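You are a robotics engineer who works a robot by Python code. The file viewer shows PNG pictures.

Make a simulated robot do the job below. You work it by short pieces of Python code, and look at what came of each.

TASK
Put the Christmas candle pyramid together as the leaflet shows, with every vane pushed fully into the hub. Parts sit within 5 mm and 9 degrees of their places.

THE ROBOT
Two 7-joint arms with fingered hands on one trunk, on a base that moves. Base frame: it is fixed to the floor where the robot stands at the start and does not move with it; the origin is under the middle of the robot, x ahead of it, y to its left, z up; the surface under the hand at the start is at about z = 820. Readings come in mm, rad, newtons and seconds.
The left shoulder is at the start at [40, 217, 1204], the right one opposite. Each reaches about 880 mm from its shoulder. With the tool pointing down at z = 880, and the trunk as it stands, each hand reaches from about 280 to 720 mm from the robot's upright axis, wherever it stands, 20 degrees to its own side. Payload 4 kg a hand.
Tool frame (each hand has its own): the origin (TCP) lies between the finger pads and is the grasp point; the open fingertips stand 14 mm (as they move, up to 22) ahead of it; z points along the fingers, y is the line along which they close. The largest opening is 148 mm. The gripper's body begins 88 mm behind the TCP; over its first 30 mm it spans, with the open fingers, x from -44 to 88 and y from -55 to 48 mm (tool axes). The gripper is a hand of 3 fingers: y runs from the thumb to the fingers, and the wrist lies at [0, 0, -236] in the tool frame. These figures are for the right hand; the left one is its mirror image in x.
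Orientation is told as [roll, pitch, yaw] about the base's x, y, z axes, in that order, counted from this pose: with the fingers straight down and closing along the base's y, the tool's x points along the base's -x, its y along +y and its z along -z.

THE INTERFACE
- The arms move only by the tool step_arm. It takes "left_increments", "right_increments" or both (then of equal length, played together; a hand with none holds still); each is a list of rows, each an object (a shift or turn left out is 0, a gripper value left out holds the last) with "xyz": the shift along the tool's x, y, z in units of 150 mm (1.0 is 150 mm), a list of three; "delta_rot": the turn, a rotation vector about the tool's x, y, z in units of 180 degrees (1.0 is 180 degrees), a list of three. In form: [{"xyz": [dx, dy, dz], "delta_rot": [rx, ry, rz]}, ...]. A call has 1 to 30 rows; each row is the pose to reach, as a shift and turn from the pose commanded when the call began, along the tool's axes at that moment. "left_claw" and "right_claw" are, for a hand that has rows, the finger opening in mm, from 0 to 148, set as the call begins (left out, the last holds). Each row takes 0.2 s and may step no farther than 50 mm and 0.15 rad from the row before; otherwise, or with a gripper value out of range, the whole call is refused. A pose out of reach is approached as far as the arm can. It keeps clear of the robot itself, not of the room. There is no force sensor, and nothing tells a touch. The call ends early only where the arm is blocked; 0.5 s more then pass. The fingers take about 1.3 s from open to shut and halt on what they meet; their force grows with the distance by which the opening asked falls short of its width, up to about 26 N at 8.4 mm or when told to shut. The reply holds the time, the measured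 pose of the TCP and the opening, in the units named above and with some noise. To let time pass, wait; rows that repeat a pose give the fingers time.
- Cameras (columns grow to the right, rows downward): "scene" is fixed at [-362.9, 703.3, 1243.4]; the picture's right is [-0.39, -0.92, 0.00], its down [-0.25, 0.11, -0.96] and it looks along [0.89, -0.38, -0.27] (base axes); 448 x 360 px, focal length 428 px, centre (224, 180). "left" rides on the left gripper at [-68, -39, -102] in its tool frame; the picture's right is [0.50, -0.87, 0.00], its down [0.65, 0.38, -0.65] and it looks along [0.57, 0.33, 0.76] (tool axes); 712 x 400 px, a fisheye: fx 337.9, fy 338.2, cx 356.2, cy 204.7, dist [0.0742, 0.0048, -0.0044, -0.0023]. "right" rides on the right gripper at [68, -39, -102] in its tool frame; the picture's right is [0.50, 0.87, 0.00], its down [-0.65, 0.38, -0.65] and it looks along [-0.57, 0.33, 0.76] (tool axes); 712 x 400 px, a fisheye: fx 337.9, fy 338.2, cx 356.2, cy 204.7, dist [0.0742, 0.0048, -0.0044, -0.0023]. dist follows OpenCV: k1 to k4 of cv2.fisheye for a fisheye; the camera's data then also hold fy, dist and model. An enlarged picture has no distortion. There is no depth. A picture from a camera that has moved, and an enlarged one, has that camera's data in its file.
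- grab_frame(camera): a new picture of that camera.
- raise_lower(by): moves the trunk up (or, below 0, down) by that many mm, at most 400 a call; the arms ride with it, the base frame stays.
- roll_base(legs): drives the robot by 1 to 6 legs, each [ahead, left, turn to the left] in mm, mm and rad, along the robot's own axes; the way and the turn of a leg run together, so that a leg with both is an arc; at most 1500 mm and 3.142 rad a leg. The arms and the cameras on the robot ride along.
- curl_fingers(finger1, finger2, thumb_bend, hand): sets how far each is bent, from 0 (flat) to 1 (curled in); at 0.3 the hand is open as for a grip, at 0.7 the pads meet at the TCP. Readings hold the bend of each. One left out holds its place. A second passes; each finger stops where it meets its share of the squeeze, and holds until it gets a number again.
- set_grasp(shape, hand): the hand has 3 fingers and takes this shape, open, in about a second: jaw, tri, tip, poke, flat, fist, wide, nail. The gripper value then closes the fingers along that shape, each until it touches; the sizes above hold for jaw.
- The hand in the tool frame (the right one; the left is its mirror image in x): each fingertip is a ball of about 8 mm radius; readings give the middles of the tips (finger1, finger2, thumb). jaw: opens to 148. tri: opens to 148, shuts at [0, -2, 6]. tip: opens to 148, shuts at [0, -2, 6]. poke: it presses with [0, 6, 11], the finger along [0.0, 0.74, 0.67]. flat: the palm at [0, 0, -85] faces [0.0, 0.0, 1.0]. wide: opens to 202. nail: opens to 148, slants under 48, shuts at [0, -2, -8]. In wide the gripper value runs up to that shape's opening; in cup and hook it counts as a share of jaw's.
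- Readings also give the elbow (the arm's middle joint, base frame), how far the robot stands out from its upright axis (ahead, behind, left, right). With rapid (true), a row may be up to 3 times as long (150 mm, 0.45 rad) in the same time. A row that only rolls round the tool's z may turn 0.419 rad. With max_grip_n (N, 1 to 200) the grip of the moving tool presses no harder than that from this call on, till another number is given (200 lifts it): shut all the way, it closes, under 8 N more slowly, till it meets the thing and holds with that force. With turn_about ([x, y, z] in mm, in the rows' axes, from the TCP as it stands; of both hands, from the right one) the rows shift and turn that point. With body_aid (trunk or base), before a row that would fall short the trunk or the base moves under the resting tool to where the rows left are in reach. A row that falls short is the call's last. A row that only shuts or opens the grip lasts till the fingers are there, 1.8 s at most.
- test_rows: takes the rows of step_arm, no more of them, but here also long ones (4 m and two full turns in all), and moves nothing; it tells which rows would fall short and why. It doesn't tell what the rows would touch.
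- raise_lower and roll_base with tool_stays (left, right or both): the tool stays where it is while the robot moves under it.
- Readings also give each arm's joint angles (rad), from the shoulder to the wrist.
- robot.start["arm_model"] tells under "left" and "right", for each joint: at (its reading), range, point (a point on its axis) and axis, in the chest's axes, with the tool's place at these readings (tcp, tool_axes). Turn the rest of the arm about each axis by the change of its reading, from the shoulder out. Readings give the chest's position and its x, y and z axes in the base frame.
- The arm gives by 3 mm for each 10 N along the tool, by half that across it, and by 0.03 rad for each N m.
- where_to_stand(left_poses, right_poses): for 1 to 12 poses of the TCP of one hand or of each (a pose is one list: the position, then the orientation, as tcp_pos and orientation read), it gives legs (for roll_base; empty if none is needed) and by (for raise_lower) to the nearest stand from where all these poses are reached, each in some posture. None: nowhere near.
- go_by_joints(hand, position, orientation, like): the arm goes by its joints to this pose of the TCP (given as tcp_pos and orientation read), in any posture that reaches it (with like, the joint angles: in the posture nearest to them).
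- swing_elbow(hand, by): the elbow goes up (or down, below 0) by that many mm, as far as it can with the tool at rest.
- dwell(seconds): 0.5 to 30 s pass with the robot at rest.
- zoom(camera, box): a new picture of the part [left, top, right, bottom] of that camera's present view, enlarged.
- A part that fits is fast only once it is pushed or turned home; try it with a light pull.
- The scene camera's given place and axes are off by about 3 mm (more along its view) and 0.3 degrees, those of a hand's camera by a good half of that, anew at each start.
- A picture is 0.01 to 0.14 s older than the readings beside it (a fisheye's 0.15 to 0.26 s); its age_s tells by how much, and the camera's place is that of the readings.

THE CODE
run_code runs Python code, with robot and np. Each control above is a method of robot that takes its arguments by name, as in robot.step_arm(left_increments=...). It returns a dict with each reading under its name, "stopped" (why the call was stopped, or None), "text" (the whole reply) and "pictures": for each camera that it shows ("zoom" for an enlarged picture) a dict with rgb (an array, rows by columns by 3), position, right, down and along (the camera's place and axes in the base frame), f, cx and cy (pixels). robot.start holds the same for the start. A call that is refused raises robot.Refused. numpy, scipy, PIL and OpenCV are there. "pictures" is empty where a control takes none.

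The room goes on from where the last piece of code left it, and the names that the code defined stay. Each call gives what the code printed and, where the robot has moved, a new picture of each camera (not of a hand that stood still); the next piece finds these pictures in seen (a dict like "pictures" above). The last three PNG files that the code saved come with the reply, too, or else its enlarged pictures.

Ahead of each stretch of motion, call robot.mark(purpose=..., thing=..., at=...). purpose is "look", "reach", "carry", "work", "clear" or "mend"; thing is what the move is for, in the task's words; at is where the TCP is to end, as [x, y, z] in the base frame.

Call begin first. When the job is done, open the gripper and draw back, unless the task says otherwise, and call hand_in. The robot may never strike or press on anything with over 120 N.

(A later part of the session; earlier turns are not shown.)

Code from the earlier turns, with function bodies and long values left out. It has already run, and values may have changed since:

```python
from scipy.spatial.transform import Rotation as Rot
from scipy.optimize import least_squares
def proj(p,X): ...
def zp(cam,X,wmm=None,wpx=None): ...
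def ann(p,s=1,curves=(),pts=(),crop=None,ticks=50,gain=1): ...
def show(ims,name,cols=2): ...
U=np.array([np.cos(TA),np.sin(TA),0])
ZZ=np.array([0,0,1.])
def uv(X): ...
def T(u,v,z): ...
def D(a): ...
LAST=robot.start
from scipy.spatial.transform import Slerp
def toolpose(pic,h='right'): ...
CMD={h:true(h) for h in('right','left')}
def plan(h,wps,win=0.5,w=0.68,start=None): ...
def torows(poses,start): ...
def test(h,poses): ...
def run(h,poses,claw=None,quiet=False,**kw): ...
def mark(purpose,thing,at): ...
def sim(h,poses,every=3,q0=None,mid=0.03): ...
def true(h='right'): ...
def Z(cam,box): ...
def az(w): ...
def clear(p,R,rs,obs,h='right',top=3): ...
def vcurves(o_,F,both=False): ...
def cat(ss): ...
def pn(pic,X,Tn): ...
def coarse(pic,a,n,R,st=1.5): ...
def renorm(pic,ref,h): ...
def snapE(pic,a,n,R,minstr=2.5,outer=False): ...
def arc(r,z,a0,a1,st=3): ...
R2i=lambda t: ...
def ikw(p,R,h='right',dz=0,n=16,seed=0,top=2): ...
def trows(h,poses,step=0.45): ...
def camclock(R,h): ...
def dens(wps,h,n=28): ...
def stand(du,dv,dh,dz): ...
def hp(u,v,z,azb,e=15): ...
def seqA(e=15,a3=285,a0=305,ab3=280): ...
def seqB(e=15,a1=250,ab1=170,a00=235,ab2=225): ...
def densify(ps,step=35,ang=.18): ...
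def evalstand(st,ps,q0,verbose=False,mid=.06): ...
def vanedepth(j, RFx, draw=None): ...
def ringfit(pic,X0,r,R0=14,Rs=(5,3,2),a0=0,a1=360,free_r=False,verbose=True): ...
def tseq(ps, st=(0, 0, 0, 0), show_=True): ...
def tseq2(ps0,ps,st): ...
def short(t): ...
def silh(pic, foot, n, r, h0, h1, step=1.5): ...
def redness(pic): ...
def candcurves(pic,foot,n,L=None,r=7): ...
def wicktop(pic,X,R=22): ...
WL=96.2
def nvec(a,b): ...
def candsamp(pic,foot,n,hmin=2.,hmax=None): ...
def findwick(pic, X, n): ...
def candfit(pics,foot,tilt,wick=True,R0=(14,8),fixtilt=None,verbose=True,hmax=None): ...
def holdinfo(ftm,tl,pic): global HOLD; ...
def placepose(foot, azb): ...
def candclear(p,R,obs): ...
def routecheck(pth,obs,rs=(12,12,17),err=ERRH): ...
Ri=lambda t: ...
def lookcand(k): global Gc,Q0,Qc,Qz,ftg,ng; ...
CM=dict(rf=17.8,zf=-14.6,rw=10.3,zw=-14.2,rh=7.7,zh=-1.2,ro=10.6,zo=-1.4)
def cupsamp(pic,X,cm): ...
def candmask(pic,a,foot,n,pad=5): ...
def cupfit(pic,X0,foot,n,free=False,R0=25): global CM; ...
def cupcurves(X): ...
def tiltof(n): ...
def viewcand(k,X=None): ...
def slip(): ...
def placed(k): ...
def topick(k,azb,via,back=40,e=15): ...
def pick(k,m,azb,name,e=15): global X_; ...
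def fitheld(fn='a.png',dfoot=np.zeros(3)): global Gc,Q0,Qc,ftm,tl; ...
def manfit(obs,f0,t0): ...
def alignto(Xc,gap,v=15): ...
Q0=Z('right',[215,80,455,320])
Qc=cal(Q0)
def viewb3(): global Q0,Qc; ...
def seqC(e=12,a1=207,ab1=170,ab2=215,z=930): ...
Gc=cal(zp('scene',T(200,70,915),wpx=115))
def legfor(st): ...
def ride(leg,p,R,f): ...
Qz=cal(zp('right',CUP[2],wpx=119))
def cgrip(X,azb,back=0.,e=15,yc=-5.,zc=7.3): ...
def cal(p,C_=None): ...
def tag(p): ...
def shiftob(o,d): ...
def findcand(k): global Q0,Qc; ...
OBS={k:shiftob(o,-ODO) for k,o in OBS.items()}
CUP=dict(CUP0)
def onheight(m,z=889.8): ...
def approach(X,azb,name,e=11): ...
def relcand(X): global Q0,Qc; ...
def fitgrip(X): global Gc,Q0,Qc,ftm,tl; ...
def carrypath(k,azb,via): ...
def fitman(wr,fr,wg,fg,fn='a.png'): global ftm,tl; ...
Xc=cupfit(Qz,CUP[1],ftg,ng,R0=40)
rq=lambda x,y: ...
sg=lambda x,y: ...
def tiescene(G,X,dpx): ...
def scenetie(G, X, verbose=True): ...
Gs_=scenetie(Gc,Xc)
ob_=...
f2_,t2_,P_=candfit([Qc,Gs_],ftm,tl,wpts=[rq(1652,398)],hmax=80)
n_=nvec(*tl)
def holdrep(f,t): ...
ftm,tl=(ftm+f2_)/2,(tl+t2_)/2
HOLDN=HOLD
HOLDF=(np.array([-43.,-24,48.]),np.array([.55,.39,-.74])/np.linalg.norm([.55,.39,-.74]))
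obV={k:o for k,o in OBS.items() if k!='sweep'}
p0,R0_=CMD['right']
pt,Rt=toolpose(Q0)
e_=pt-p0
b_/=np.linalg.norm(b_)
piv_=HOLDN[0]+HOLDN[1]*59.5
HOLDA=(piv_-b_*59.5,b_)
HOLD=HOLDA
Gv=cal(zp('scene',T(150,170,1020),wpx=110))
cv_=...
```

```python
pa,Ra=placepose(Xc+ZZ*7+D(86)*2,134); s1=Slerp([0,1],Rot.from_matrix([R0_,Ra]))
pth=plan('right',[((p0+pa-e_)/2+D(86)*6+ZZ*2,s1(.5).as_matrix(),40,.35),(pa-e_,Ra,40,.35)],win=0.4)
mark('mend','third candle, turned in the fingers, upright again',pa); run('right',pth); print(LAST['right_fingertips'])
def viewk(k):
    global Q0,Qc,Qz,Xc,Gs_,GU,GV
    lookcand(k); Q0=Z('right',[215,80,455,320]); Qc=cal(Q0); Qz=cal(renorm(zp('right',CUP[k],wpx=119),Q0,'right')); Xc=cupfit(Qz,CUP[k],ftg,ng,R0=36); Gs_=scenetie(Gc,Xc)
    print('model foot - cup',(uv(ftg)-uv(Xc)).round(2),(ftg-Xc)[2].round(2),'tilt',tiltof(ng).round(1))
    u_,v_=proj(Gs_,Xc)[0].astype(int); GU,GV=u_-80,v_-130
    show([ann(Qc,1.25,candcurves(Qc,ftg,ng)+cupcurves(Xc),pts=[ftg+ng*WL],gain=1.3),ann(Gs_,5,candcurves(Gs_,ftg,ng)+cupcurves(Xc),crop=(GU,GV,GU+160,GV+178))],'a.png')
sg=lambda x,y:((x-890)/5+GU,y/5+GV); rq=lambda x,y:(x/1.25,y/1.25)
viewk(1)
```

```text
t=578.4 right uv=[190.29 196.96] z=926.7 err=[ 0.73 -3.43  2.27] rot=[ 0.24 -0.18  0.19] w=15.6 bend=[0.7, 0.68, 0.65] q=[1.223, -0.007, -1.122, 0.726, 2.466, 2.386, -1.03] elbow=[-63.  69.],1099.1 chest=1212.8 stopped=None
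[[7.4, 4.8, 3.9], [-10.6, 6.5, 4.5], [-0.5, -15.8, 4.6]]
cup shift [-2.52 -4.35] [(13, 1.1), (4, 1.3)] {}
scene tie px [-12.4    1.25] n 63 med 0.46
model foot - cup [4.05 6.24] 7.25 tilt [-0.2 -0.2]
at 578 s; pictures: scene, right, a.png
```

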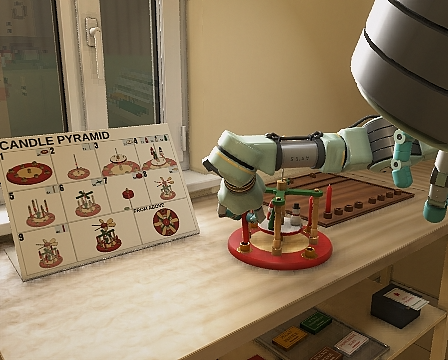

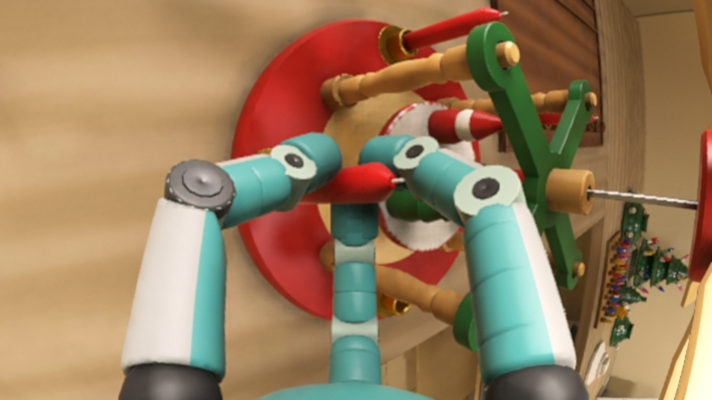

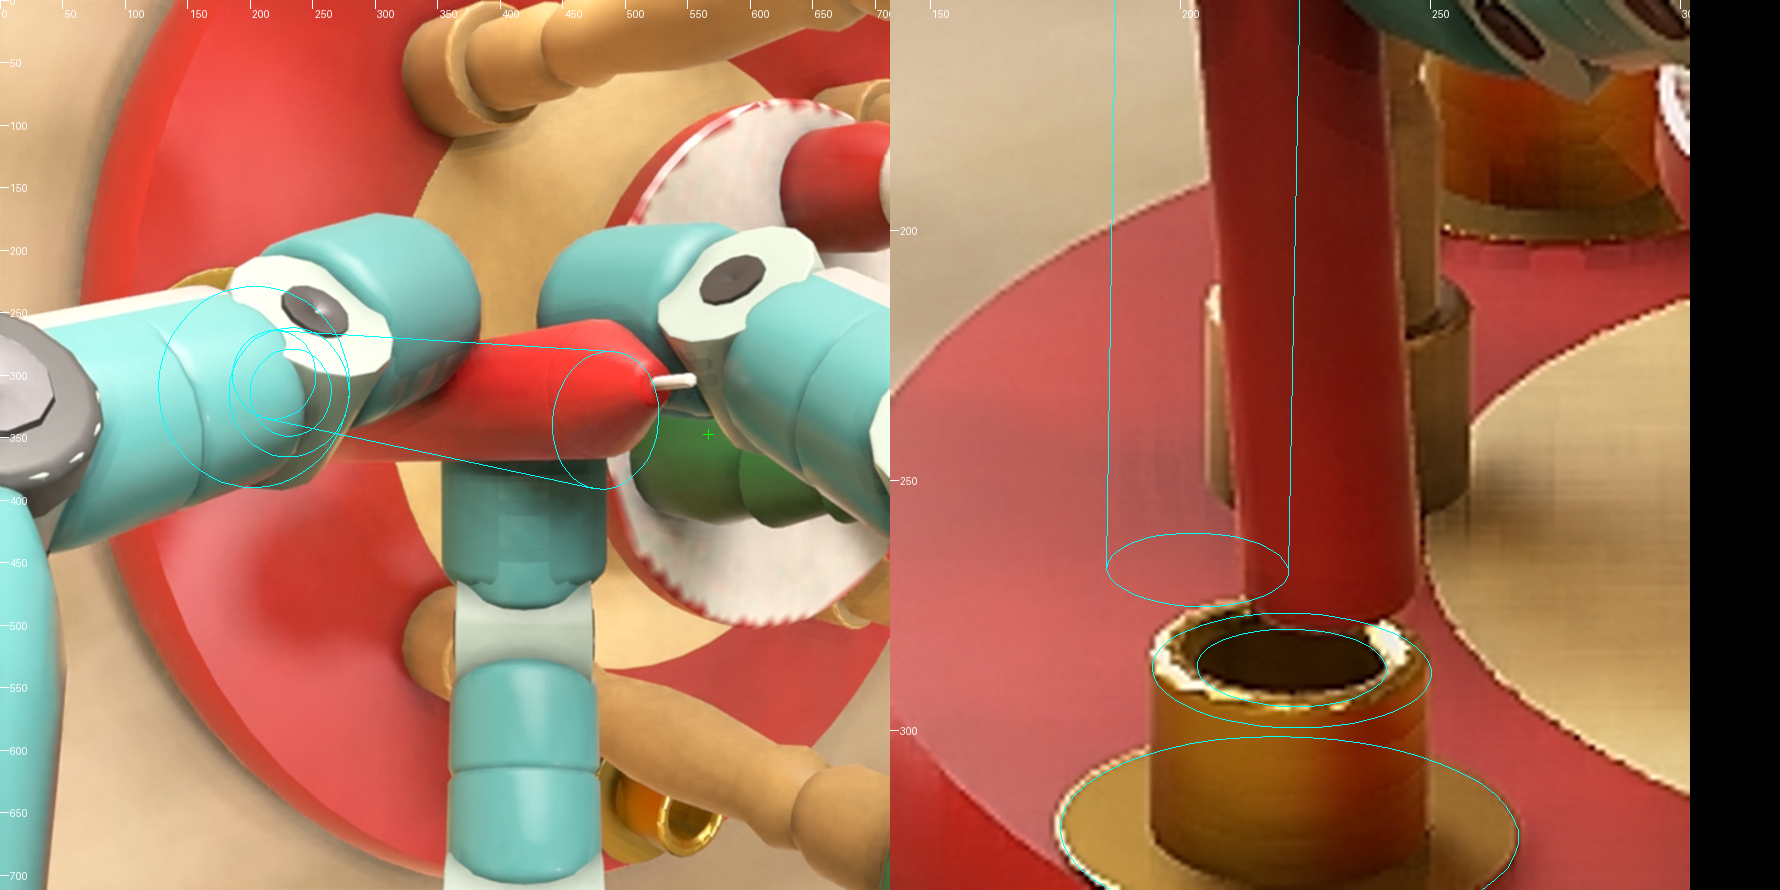

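```python
Qa=cal(renorm(zp('right',CUP[0]-ZZ*5,wpx=119),Q0,'right')); Qb=cal(renorm(zp('right',CUP[2]-ZZ*5,wpx=119),Q0,'right'))
Xa=cupfit(Qa,CUP[0],CUP[0]-ZZ*14,ZZ,R0=30); Xb=cupfit(Qb,CUP[2],T(0,0,0),ZZ,R0=30)
sh=((Xa-CUP[0])+(Xb-CUP[2]))/2; print(uv(CUP[1]+sh)-uv(CUP[1]))
show([ann(Qa,1.6,cupcurves(Xa),crop=(180,180,540,540)),ann(Qb,1.6,cupcurves(Xb),crop=(180,180,540,540)),ann(Qz,1.6,cupcurves(CUP[1]+sh),crop=(140,140,500,500))],'a.png',cols=3)
```

```text
cup shift [ 1.14 -0.53] [(70, 0.5), (23, 0.7), (12, 1.6)] {}
cup shift [ 0.2  -0.77] [(33, 0.4), (13, 1.5), (13, 0.8), (23, 1.0)] {}
[ 0.67 -0.65]
at 578 s; pictures: a.png
```

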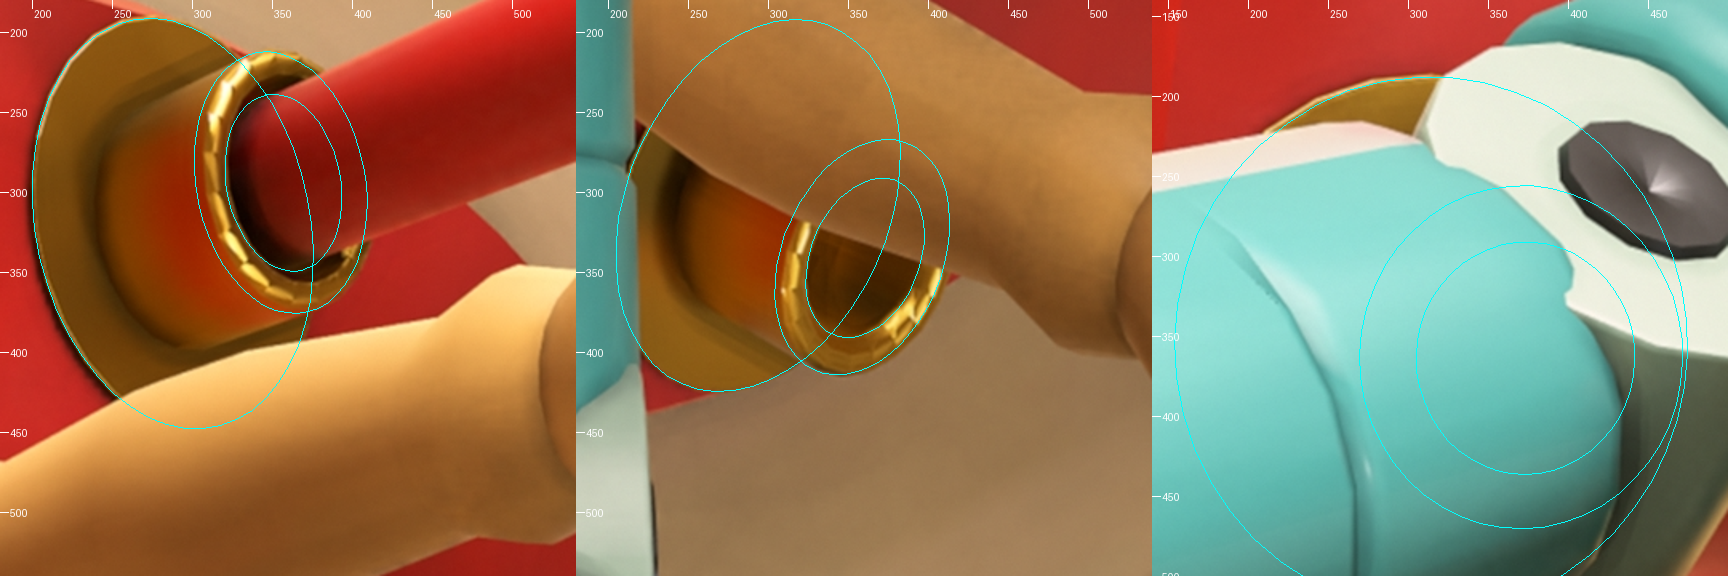

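```python
Xc=CUP[1]+sh; Gs_=scenetie(Gc,Xc)
ob_=[(Qc,'w',*rq(692,380)),(Qc,'s',*rq(340,462)),(Qc,'s',*rq(600,457)),(Qc,'s',*rq(490,339)),(Qc,'s',*rq(590,321)),(Gs_,'sl',*sg(1201,60)),(Gs_,'sl',*sg(1243,560)),(Gs_,'sr',*sg(1388,120)),(Gs_,'sr',*sg(1423,560)),(Gs_,'b',*sg(1335,626))]
ftm,tl=manfit(ob_,Xc+ZZ*6-U*4,np.array([7.,0]))
f2_,t2_,P_=candfit([Qc,Gs_],ftm,tl,wpts=[rq(692,380)],hmax=80); n_=nvec(*tl); holdrep(ftm,tl)
print('foot - cup',(uv(ftm)-uv(Xc)).round(2),(ftm-Xc)[2].round(2),'|',(uv(f2_)-uv(Xc)).round(2),(f2_-Xc)[2].round(2))
show([ann(Qc,2.2,candcurves(Qc,ftm,n_)+cupcurves(Xc),pts=[ftm+n_*WL],gain=1.3,crop=(200,130,604,490)),ann(Gs_,5,candcurves(Gs_,ftm,n_)+cupcurves(Xc),crop=(GU,GV,GU+160,GV+178))],'a.png')
```

```text
scene tie px [-0.42  0.94] n 75 med 0.59
foot [182.9 197.2] 860.2 tilt [7.1 1.1] res [ 0.3  0.   0.1 -0.5  0.2  0.3  0.5  0.1  0.1 -0.6  0.3]
foot [183.07 198.17] 861.12 tilt [7.06 1.11] cam [-0.9  -1.22] [(60, 0.53), (89, 0.69)] sd [0.14 0.38 0.4  0.1  0.22]
foot in tool [-50.86 -14.93  41.7 ] axis [ 0.75  0.21 -0.62] e 38.5
 tip along 71.6 off [4.3 4.7 6.8] 9.3
 tip along 58.0 off [-3.5  9.3 -1.1] 10.0
 tip along 60.9 off [  4.4 -13.6   0.8] 14.4
foot - cup [-6.47  0.8 ] 6.73 | [-6.34  1.75] 7.62
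at 578 s; pictures: a.png
```

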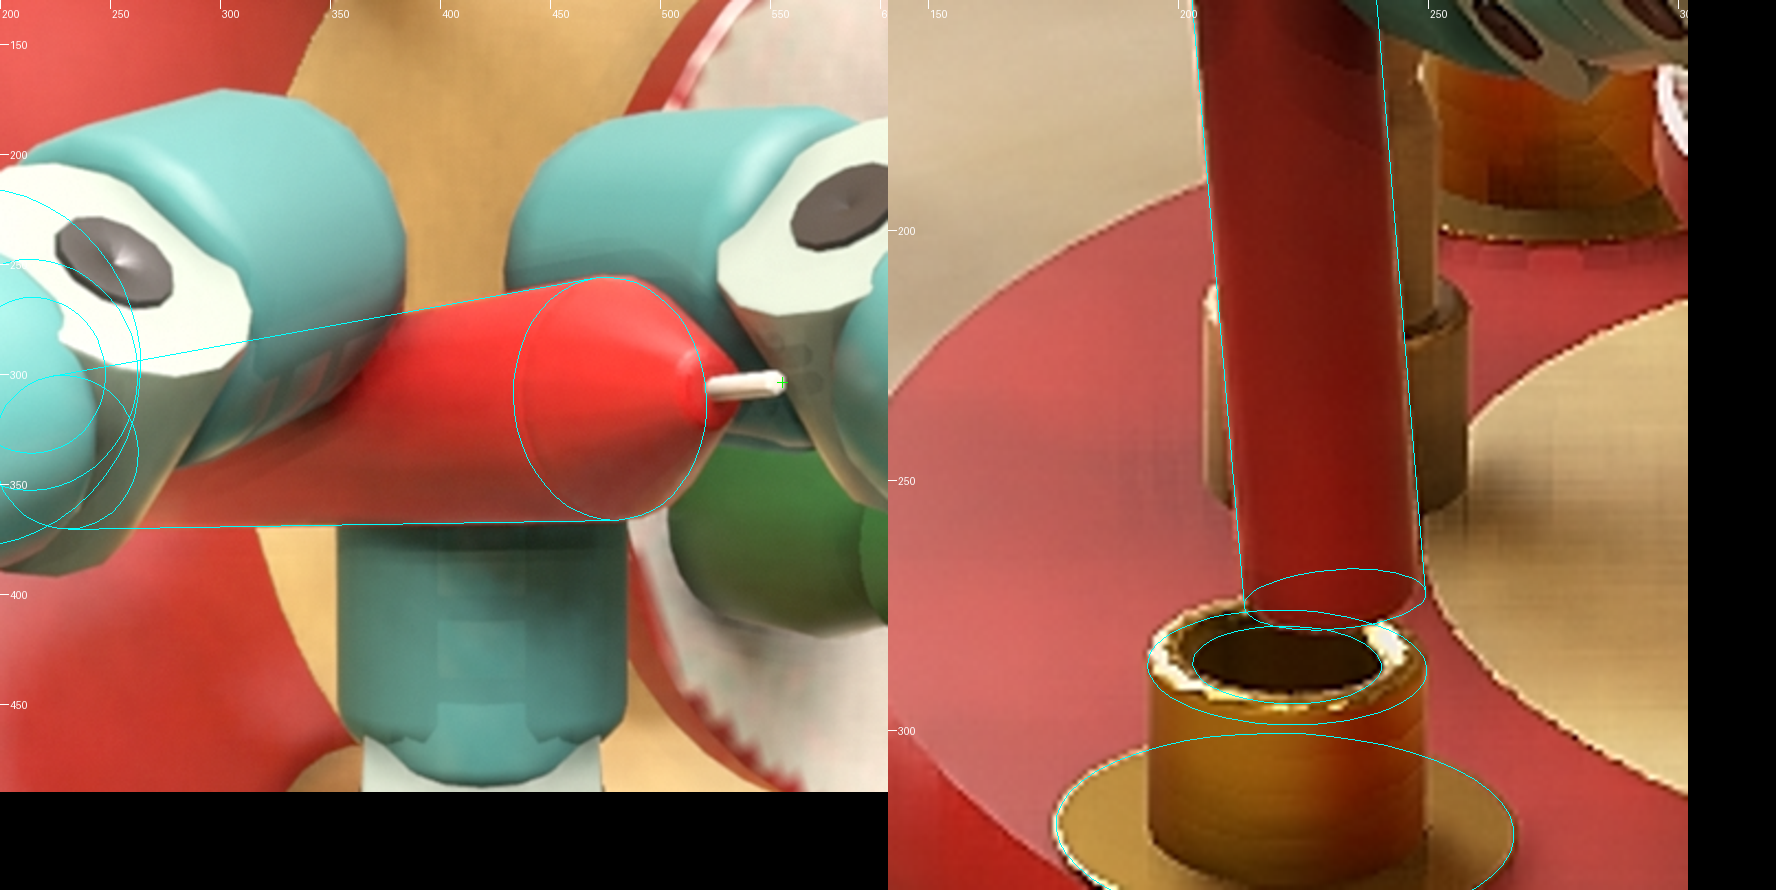

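```python
import inspect
holdinfo(ftm,tl,Q0); print(HOLD, uv(ftm)-uv(Xc),(ftm-Xc)[2],tl)
pth,e_=alignto(Xc,4); print(e_)
p1,R1=pth[-1]; print(uv(p1),p1[2],az(-R1[:,2]),np.degrees(np.arcsin(-R1[2,2])))
routecheck(pth,obV,rs=(9,12,14),err=e_); test('right',pth)
print(LAST.get('right_fingertips'),LAST.get('right_joints'))
print(list(LAST.keys()))
```

```text
(array([-50.86, -14.93,  41.7 ]), array([ 0.75,  0.21, -0.62])) [-6.47  0.8 ] 6.728541389079055 [7.1  1.13]
[ 1.26 -2.48  2.71]
[188.56 198.34] 922.2310833933841 138.9278606439387 38.58422117671864
6 rows; hand [(12.1, 'V1', 'body', 0), (28.7, 'post2', 'f2m', 4), (31.3, 'xarm130', 'f2m', 0), (37.8, 'ten2', 'f2m', 0)] candle (2.0, 'b1', 5)
6 rows: every row is in reach
right fingertips at the last pose, as now bent (base frame): [[436.0, 304.0, 929.0], [424.0, 303.0, 914.0], [437.0, 322.0, 918.0]]
[[7.4, 4.8, 3.9], [-10.6, 6.5, 4.5], [-0.5, -15.8, 4.6]] None
['stopped', 'text', 'time', 'left_tcp_pos', 'left_orientation', 'left_width', 'left_shape', 'left_bend', 'left_fingertips', 'left_joint angles', 'left_elbow', 'right_tcp_pos', 'right_orientation', 'right_width', 'right_shape', 'right_bend', 'right_fingertips', 'right_joint angles', 'right_elbow', "right joints allow a turn about the tool's z of", 'trunk travel left (down, up)', 'robot x, y, heading', 'stands out', 'chest position', 'chest axes', 'pictures']
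at 578 s; pictures: scene
```

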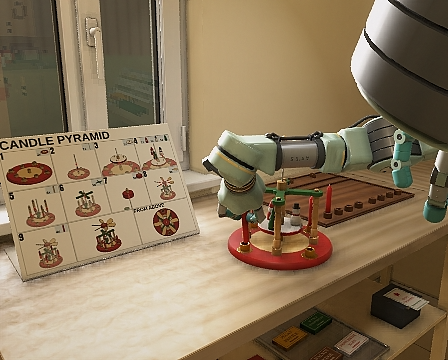

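```python
robot.mark(purpose='carry',thing='third candle into its holder',at=[float(x) for x in pth[-1][0]-ZZ*18])
run('right',pth)
lookcand(1); Q0=Z('right',[215,80,455,320]); Qc=cal(Q0)
print('model foot - cup',(uv(ftg)-uv(Xc)).round(2),(ftg-Xc)[2].round(2),'tilt',tiltof(ng).round(1))
Gs_=scenetie(Gc,Xc)
u_,v_=proj(Gs_,Xc)[0].astype(int); GU,GV=u_-80,v_-130
show([ann(Qc,1.25,candcurves(Qc,ftg,ng)+cupcurves(Xc),pts=[ftg+ng*WL],gain=1.3),ann(Gs_,5,candcurves(Gs_,ftg,ng)+cupcurves(Xc),crop=(GU,GV,GU+160,GV+178))],'a.png')
```

```text
t=580.2 right uv=[189.18 195.28] z=922.8 err=[ 1.35 -2.81  0.58] rot=[ 0.15  0.04 -0.24] w=13.4 bend=[0.7, 0.68, 0.66] q=[1.183, 0.035, -1.176, 0.86, 2.381, 2.442, -0.951] elbow=[-61.  56.],1086.1 chest=1212.8 stopped=None
model foot - cup [0.18 0.36] 1.69 tilt [ 0.2 -0. ]
scene tie px [-0.44  0.69] n 78 med 0.49
at 580 s; pictures: scene, right, a.png
```

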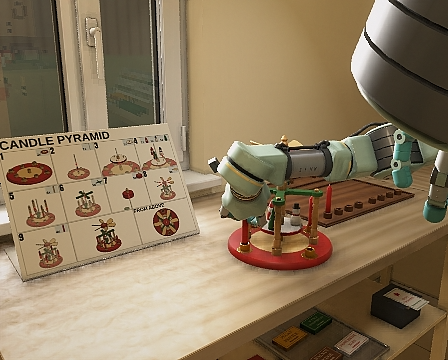

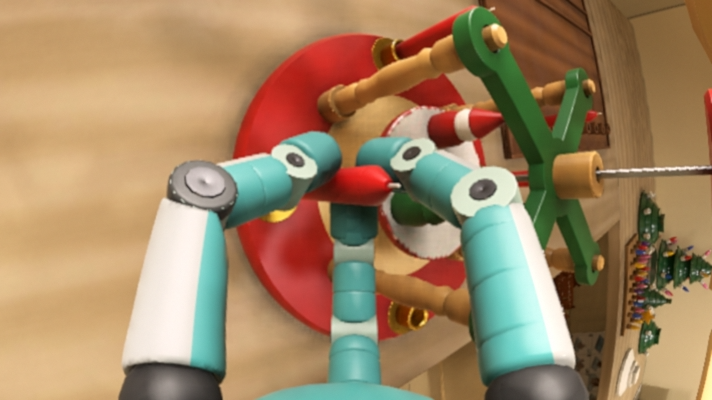

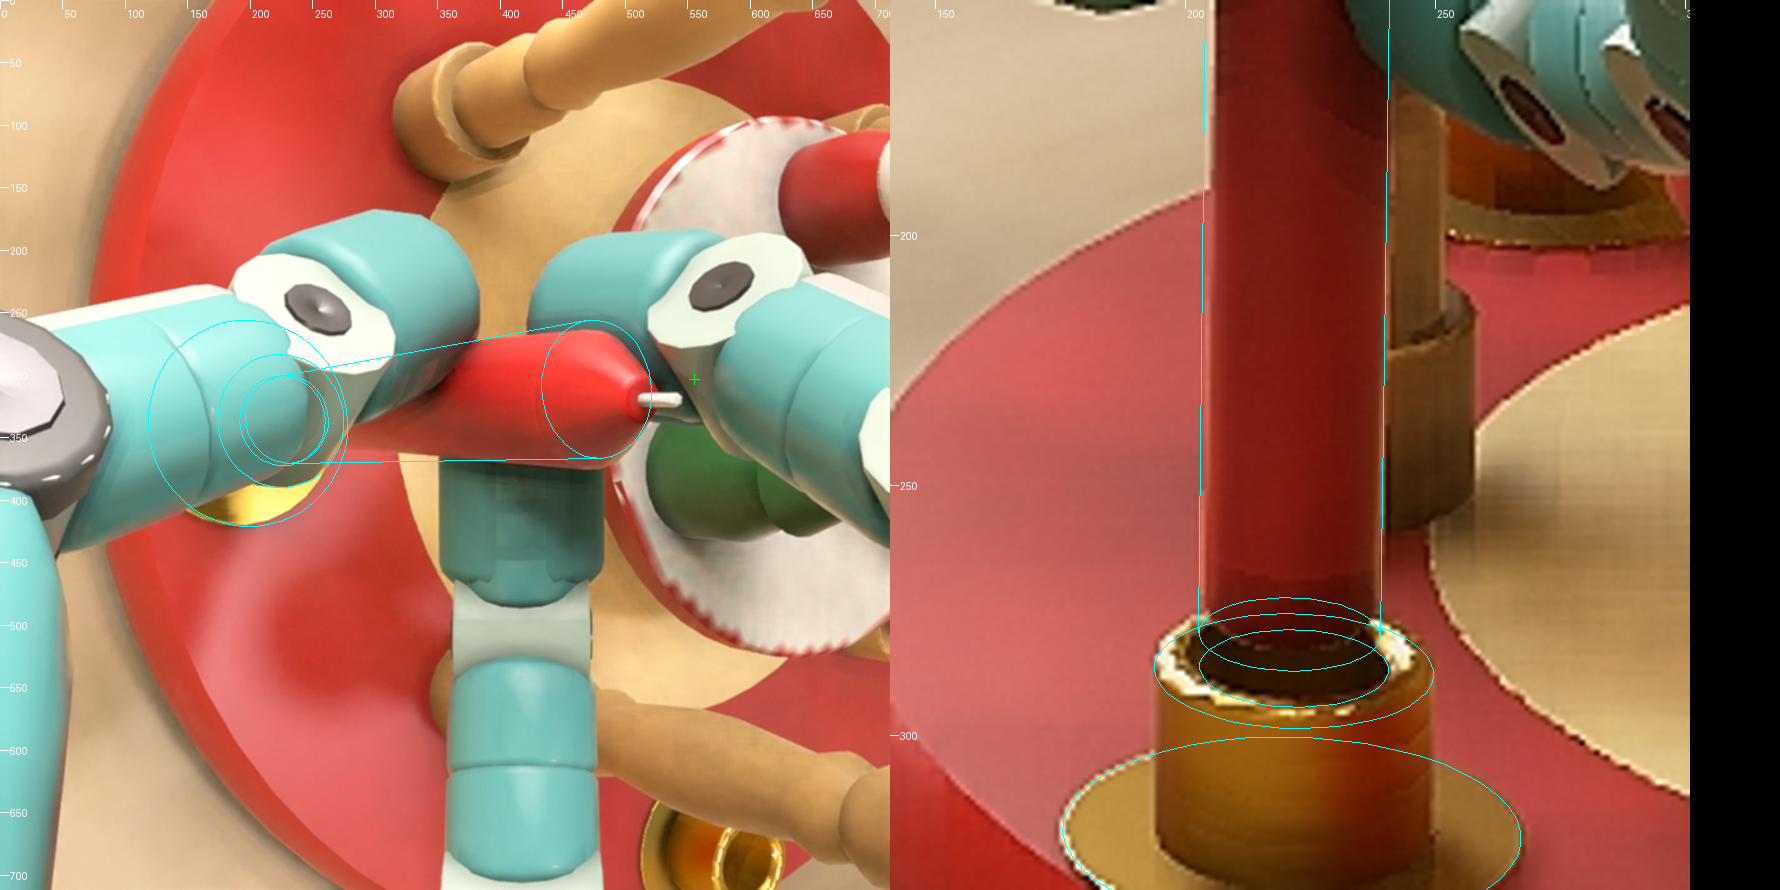

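```python
f2_,t2_,P_=candfit([Qc,Gs_],ftg+ZZ*.8,tiltof(ng),wpts=[(681/1.25,399/1.25),None]) if False else (None,None,None)
show([ann(Qc,3,[],crop=(240,230,570,430),gain=1.3),ann(Gs_,7,[],crop=(GU+30,GV+70,GU+130,GV+178),gain=2.0)],'a.png')
print(GU,GV)
```

```text
141 153
at 580 s; pictures: a.png
```

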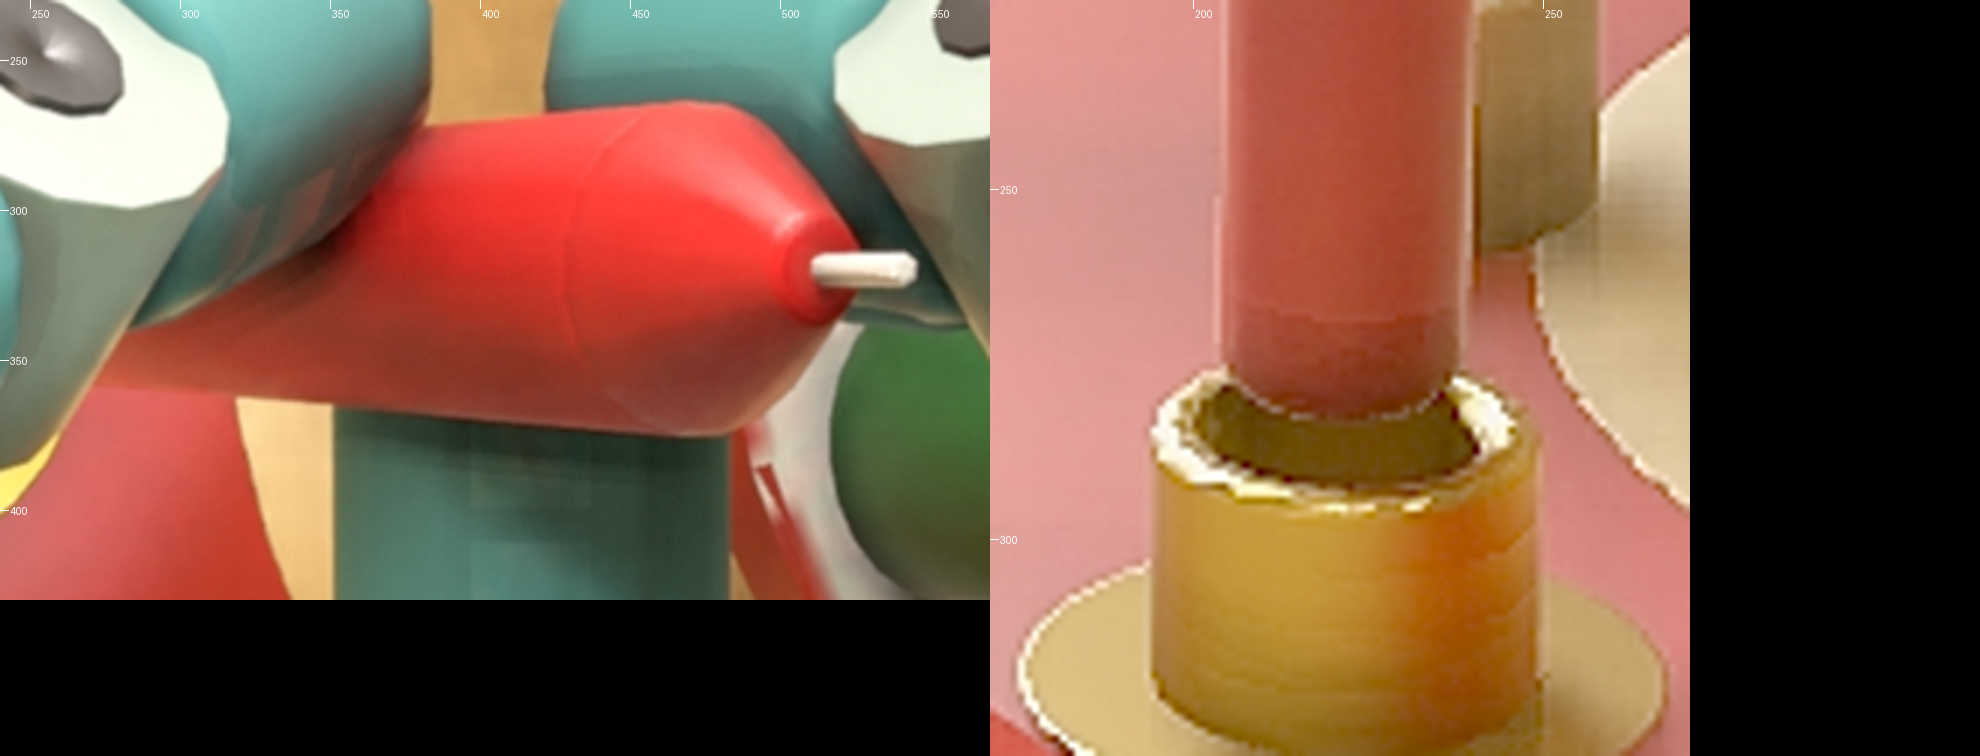

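```python
r3=lambda x,y:(x/3+240,y/3+230); s7=lambda x,y:((x-990)/7+GU+30,y/7+GV+70)
obs=[(Qc,'w',*r3(908,269)),(Qc,'s',*r3(450,125)),(Qc,'s',*r3(640,105)),(Qc,'s',*r3(110,386)),(Qc,'s',*r3(300,402)),(Qc,'s',*r3(660,434)),(Qc,'r',*r3(563,280)),
     (Gs_,'sl',*s7(1227,20)),(Gs_,'sl',*s7(1221,280)),(Gs_,'sr',*s7(1474,20)),(Gs_,'sr',*s7(1468,280)),(Gs_,'b',*s7(1343,418))]
ftm,tl=manfit(obs,ftg,tiltof(ng)); print('foot-cup',(uv(ftm)-uv(Xc)).round(2),(ftm-Xc)[2].round(2)); holdrep(ftm,tl)
f2_,t2_,P_=candfit([Qc,Gs_],ftm,tl,wpts=[r3(908,269),tuple(proj(Gs_,ftm+nvec(*tl)*WL)[0])]); print('auto',(uv(f2_)-uv(Xc)).round(2),(f2_-Xc)[2].round(2),t2_)
n_=nvec(*tl)
show([ann(Qc,1.25,candcurves(Qc,ftm,n_)+cupcurves(Xc),pts=[ftm+n_*WL],gain=1.3),ann(Gs_,5,candcurves(Gs_,ftm,n_)+cupcurves(Xc),crop=(GU,GV,GU+160,GV+178),gain=1.5)],'a.png')
```

```text
foot [192.2 194.1] 855.4 tilt [-2.3  2.7] res [ 1.  -0.2 -0.3 -0.9  0.2  0.2  0.7  1.7  1.6 -0.   0.  -1.2  0.1]
foot-cup [ 2.81 -2.36] 1.95
foot in tool [-48.49 -13.93  44.48] axis [ 0.72  0.19 -0.67] e 42.2
 tip along 70.6 off [5.8 5.5 7.8] 11.2
 tip along 57.9 off [-3.6  9.3 -1.1] 10.1
 tip along 60.8 off [  4.5 -13.5   0.9] 14.3
foot [192.41 195.1 ] 856.28 tilt [-2.38  2.62] cam [-1.09 -0.64] [(64, 0.37), (81, 0.94)] sd [0.07 0.36 0.41 0.08 0.22]
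auto [ 3.   -1.33] 2.78 [-2.38  2.62]
at 580 s; pictures: a.png
```

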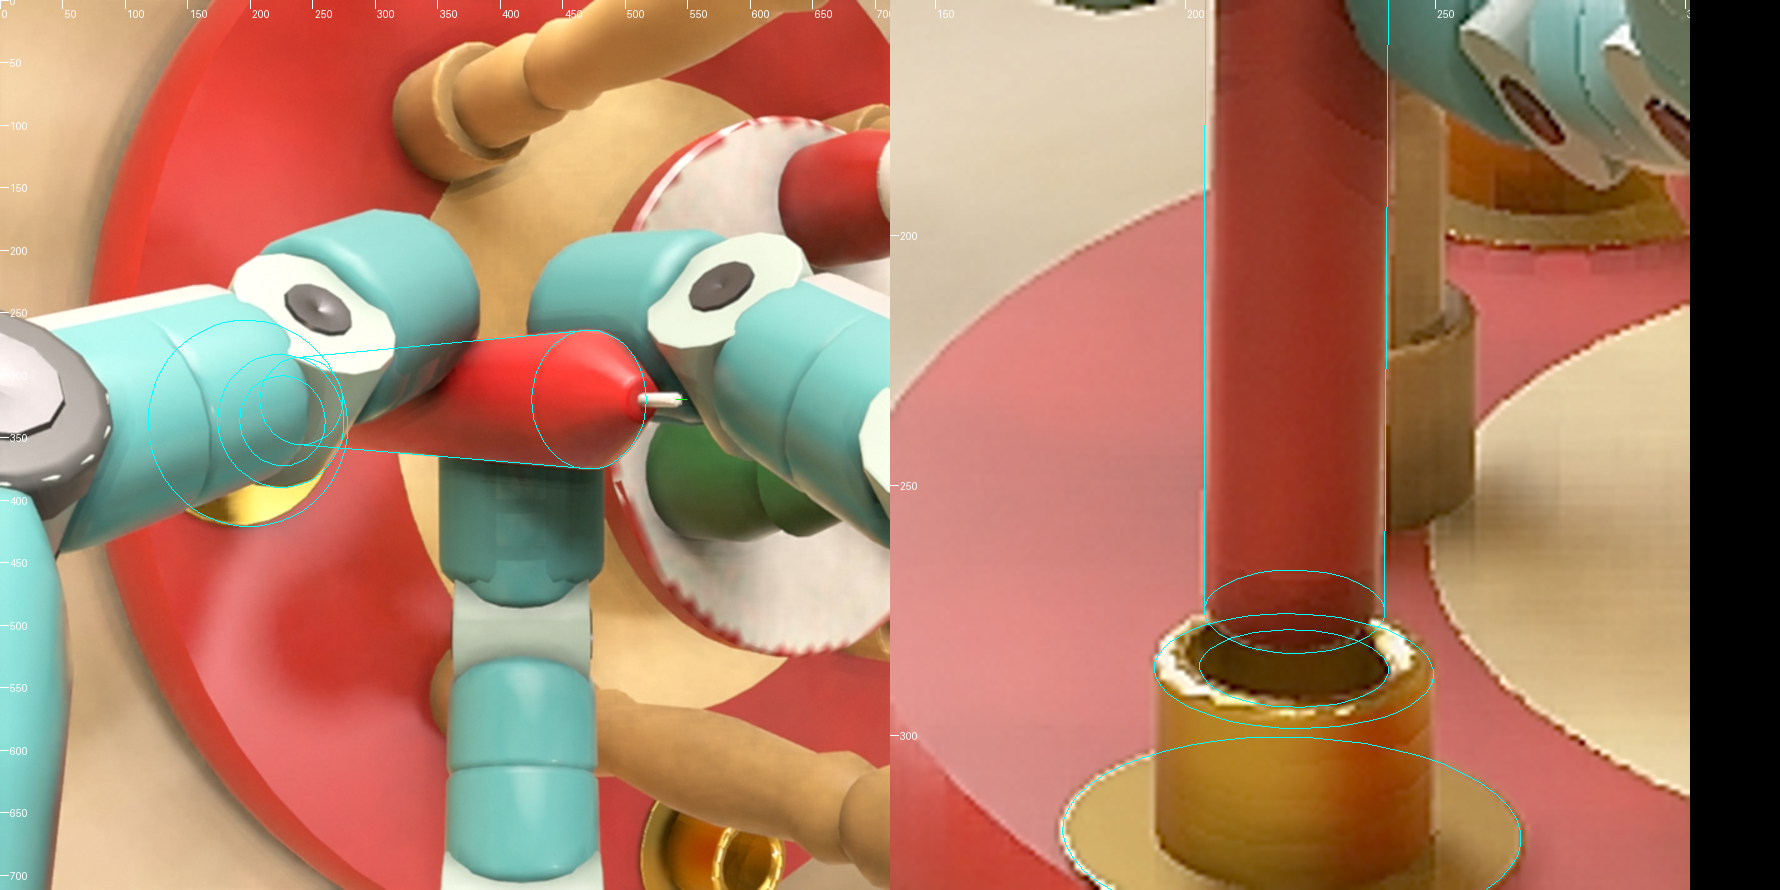

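```python
ftm=(ftm+f2_)/2; holdinfo(ftm,tl,Q0)
pth,e_=alignto(Xc,1.0); print(e_)
p1,R1=pth[-1]; print(uv(p1),p1[2],az(-R1[:,2]),np.degrees(np.arcsin(-R1[2,2])), p1-CMD['right'][0])
routecheck(pth,obV,rs=(9,12,14),err=e_)
r=robot.test_rows(right_increments=torows(pth+[(p1-ZZ*17,R1)],CMD['right'])); print(r['text'])
```

```text
[ 1.62 -2.07  0.4 ]
[188.31 197.04] 920.9086249778147 139.3997731692437 42.06265978577965 [ 0.07 -1.32 -1.32]
4 rows; hand [(11.2, 'V1', 'body', 3), (27.9, 'post2', 'f2m', 3), (32.5, 'xarm130', 'f2m', 2), (37.1, 'tree2', 'f1t', 3)] candle (-1.0, 'b1', 3)
every row is in reach
right fingertips at the last pose, as now bent (base frame): [[437.0, 302.0, 909.0], [424.0, 302.0, 896.0], [437.0, 321.0, 899.0]]
at 580 s; pictures: scene
```

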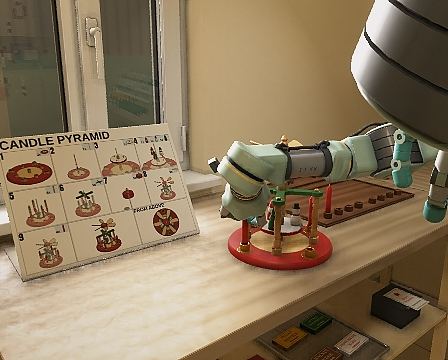

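```python
run('right',pth)
def look1(k=1):
    global Q0,Qc,Gs_,GU,GV
    lookcand(k); Q0=Z('right',[215,80,455,320]); Qc=cal(Q0)
    print('model foot - cup',(uv(ftg)-uv(Xc)).round(2),(ftg-Xc)[2].round(2),'tilt',tiltof(ng).round(1))
    Gs_=scenetie(Gc,Xc)
    u_,v_=proj(Gs_,Xc)[0].astype(int); GU,GV=u_-80,v_-130
    show([ann(Qc,3,candcurves(Qc,ftg,ng),pts=[ftg+ng*WL],crop=(240,230,570,430),gain=1.3),ann(Gs_,7,candcurves(Gs_,ftg,ng),crop=(GU+30,GV+70,GU+130,GV+178),gain=2.0)],'a.png')
look1()
```

```text
t=581.4 right uv=[188.23 192.53] z=922.9 err=[ 1.04 -4.39  1.97] rot=[ 0.04 -0.28 -0.25] w=13.1 bend=[0.7, 0.68, 0.66] q=[1.18, 0.061, -1.141, 0.902, 2.405, 2.447, -0.958] elbow=[-55.  45.],1085.9 chest=1212.8 stopped=None
model foot - cup [-0.92 -1.37] 2.64 tilt [-0.3  0.2]
scene tie px [-0.44  0.66] n 74 med 0.47
at 581 s; pictures: scene, a.png
```

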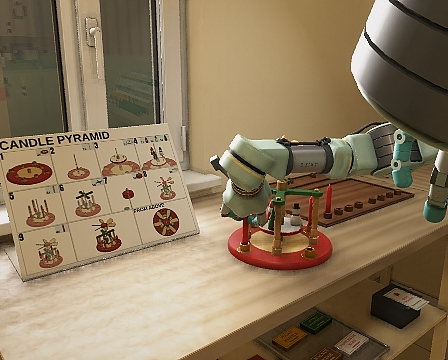

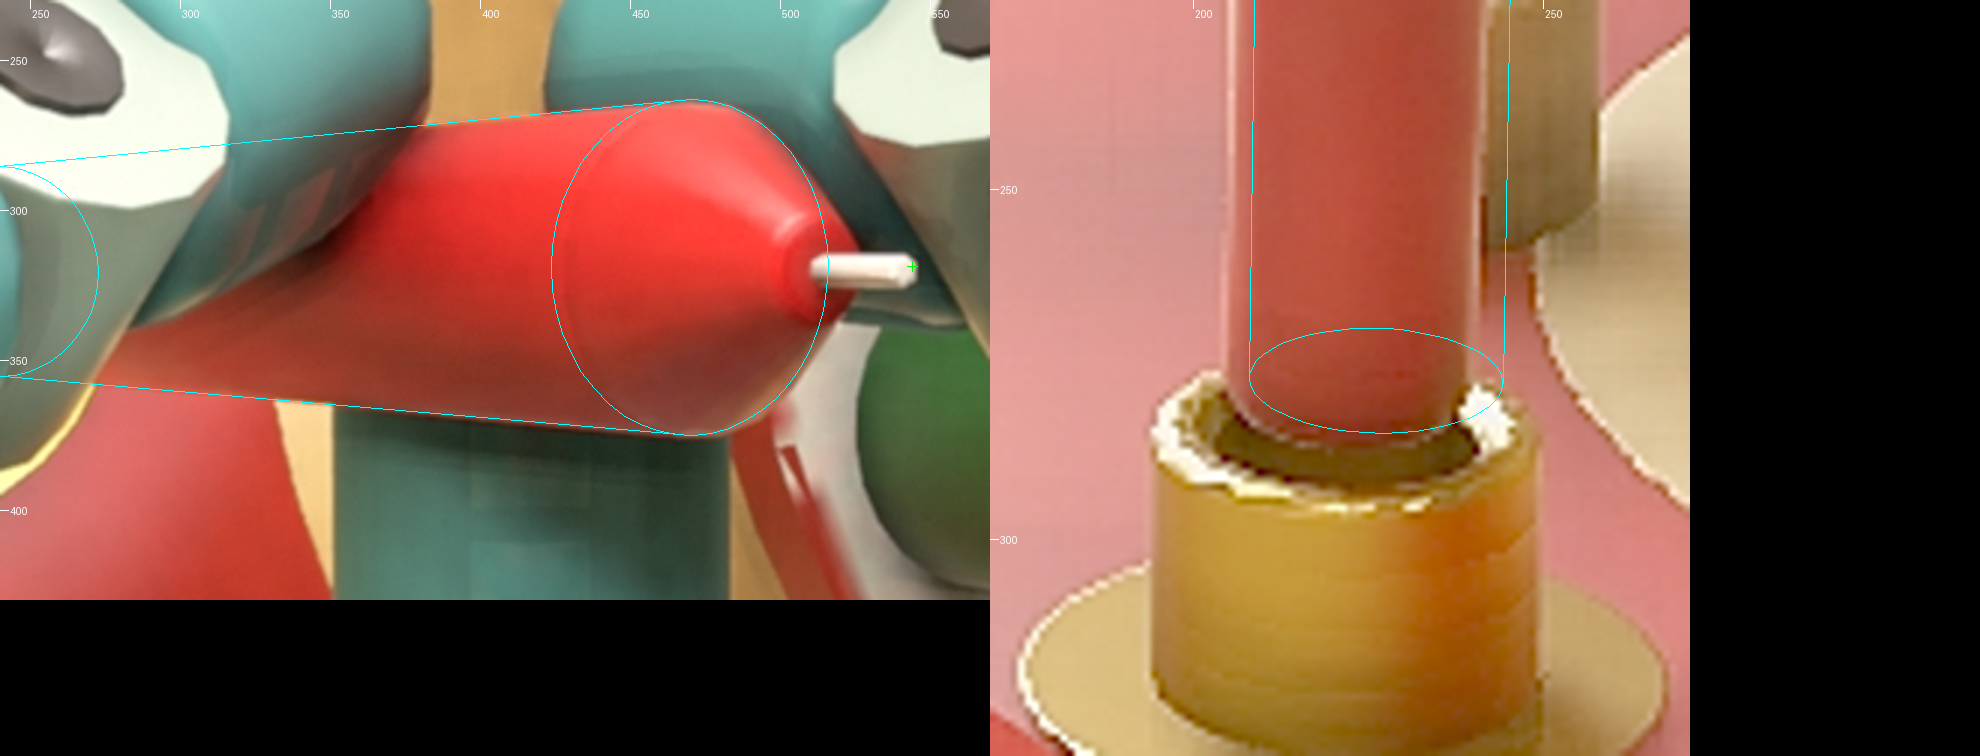

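```python
obs=[(Qc,'w',*r3(908,269)),(Qc,'s',*r3(450,124)),(Qc,'s',*r3(640,104)),(Qc,'s',*r3(110,385)),(Qc,'s',*r3(300,401)),(Qc,'s',*r3(660,433)),(Qc,'r',*r3(563,280)),
     (Gs_,'sl',*s7(1236,20)),(Gs_,'sl',*s7(1229,300)),(Gs_,'sr',*s7(1482,20)),(Gs_,'sr',*s7(1474,300)),(Gs_,'b',*s7(1348,447))]
ftm,tl=manfit(obs,ftg,tiltof(ng)); print('foot-cup',(uv(ftm)-uv(Xc)).round(2),(ftm-Xc)[2].round(2)); holdrep(ftm,tl)
n_=nvec(*tl)
Qa=cal(renorm(zp('right',CUP[0],wpx=119),Q0,'right')); Qb=cal(renorm(zp('right',CUP[2],wpx=119),Q0,'right')); Qz=cal(renorm(zp('right',CUP[1],wpx=119),Q0,'right'))
sh=Xc-CUP[1]
show([ann(Qz,.9,candcurves(Qz,ftm,n_)+cupcurves(Xc),gain=1.2),ann(Qa,.9,cupcurves(CUP[0]+sh)),ann(Qb,.9,cupcurves(CUP[2]+sh))],'a.png')
print(toolpose(Q0)[0]-CMD['right'][0],true('right')[0]-CMD['right'][0])
```

```text
foot [188.9 196.9] 855.3 tilt [-0.7 -1.4] res [ 1.  -0.1  0.4 -0.9  0.  -0.   0.5  3.   0.3  1.6 -1.9 -0.6 -0. ]
foot-cup [-0.48  0.48] 1.75
foot in tool [-48.98 -16.26  43.95] axis [ 0.72  0.22 -0.66] e 41.4
 tip along 70.7 off [5.6 4.8 7.7] 10.7
 tip along 58.6 off [-3.7 10.  -0.7] 10.6
 tip along 60.9 off [  4.7 -12.8   0.9] 13.7
[ 0.66 -3.45  2.04] [ 0.66 -3.45  2.04]
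at 581 s; pictures: a.png
```

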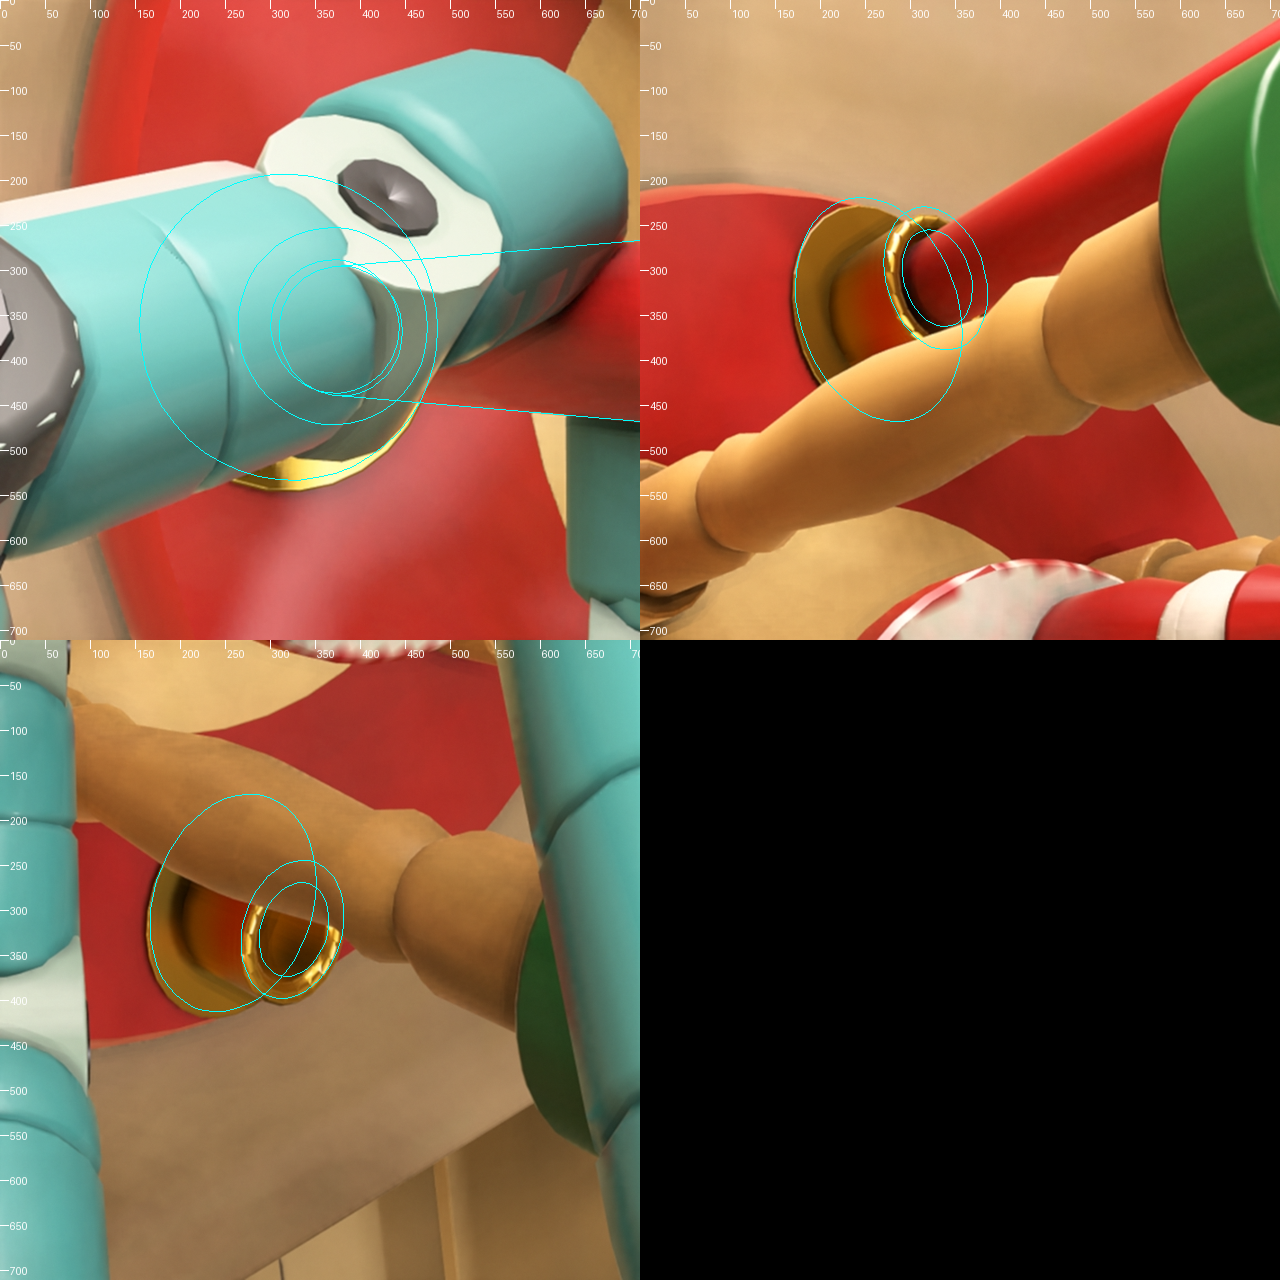

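```python
Xc=Xc-U*0.9; Gs_=scenetie(Gc,Xc); obs=[(Gs_ if o[0] is not Qc else Qc,)+o[1:] for o in obs]
ftm,tl=manfit(obs,ftm,tl); print('foot-cup',(uv(ftm)-uv(Xc)).round(2),(ftm-Xc)[2].round(2)); holdinfo(ftm,tl,Q0)
d=Xc-ftm; d[2]=0; print(d)
p0,R0_=CMD['right']; PIN=p0.copy()
pth=plan('right',[(p0+d*.5-ZZ*9,R0_,12)],win=0.3); print(len(pth))
if np.linalg.norm(d)<1.6:
    run('right',pth); look1()
```

```text
scene tie px [-1.93 -0.04] n 76 med 0.51
foot [188.8 196.2] 854.8 tilt [-0.6 -1.2] res [ 0.8 -0.2 -0.1 -1.3  0.1  0.1  0.8  2.3  0.5  1.4 -1.7 -0.7 -0.1]
foot-cup [ 0.26 -0.23] 1.34
[-0.31  0.15  0.  ]
6
t=583.0 right uv=[188.91 194.25] z=913.7 err=[ 1.43 -2.63  1.79] rot=[-0.07 -0.37 -0.16] w=13.0 bend=[0.7, 0.68, 0.66] q=[1.162, 0.051, -1.126, 0.881, 2.402, 2.414, -0.937] elbow=[-59.  47.],1077.7 chest=1212.8 stopped=None
model foot - cup [1.34 0.16] -8.61 tilt [-0.6 -1. ]
scene tie px [-1.93 -0.26] n 70 med 0.44
at 583 s; pictures: scene, right, a.png
```

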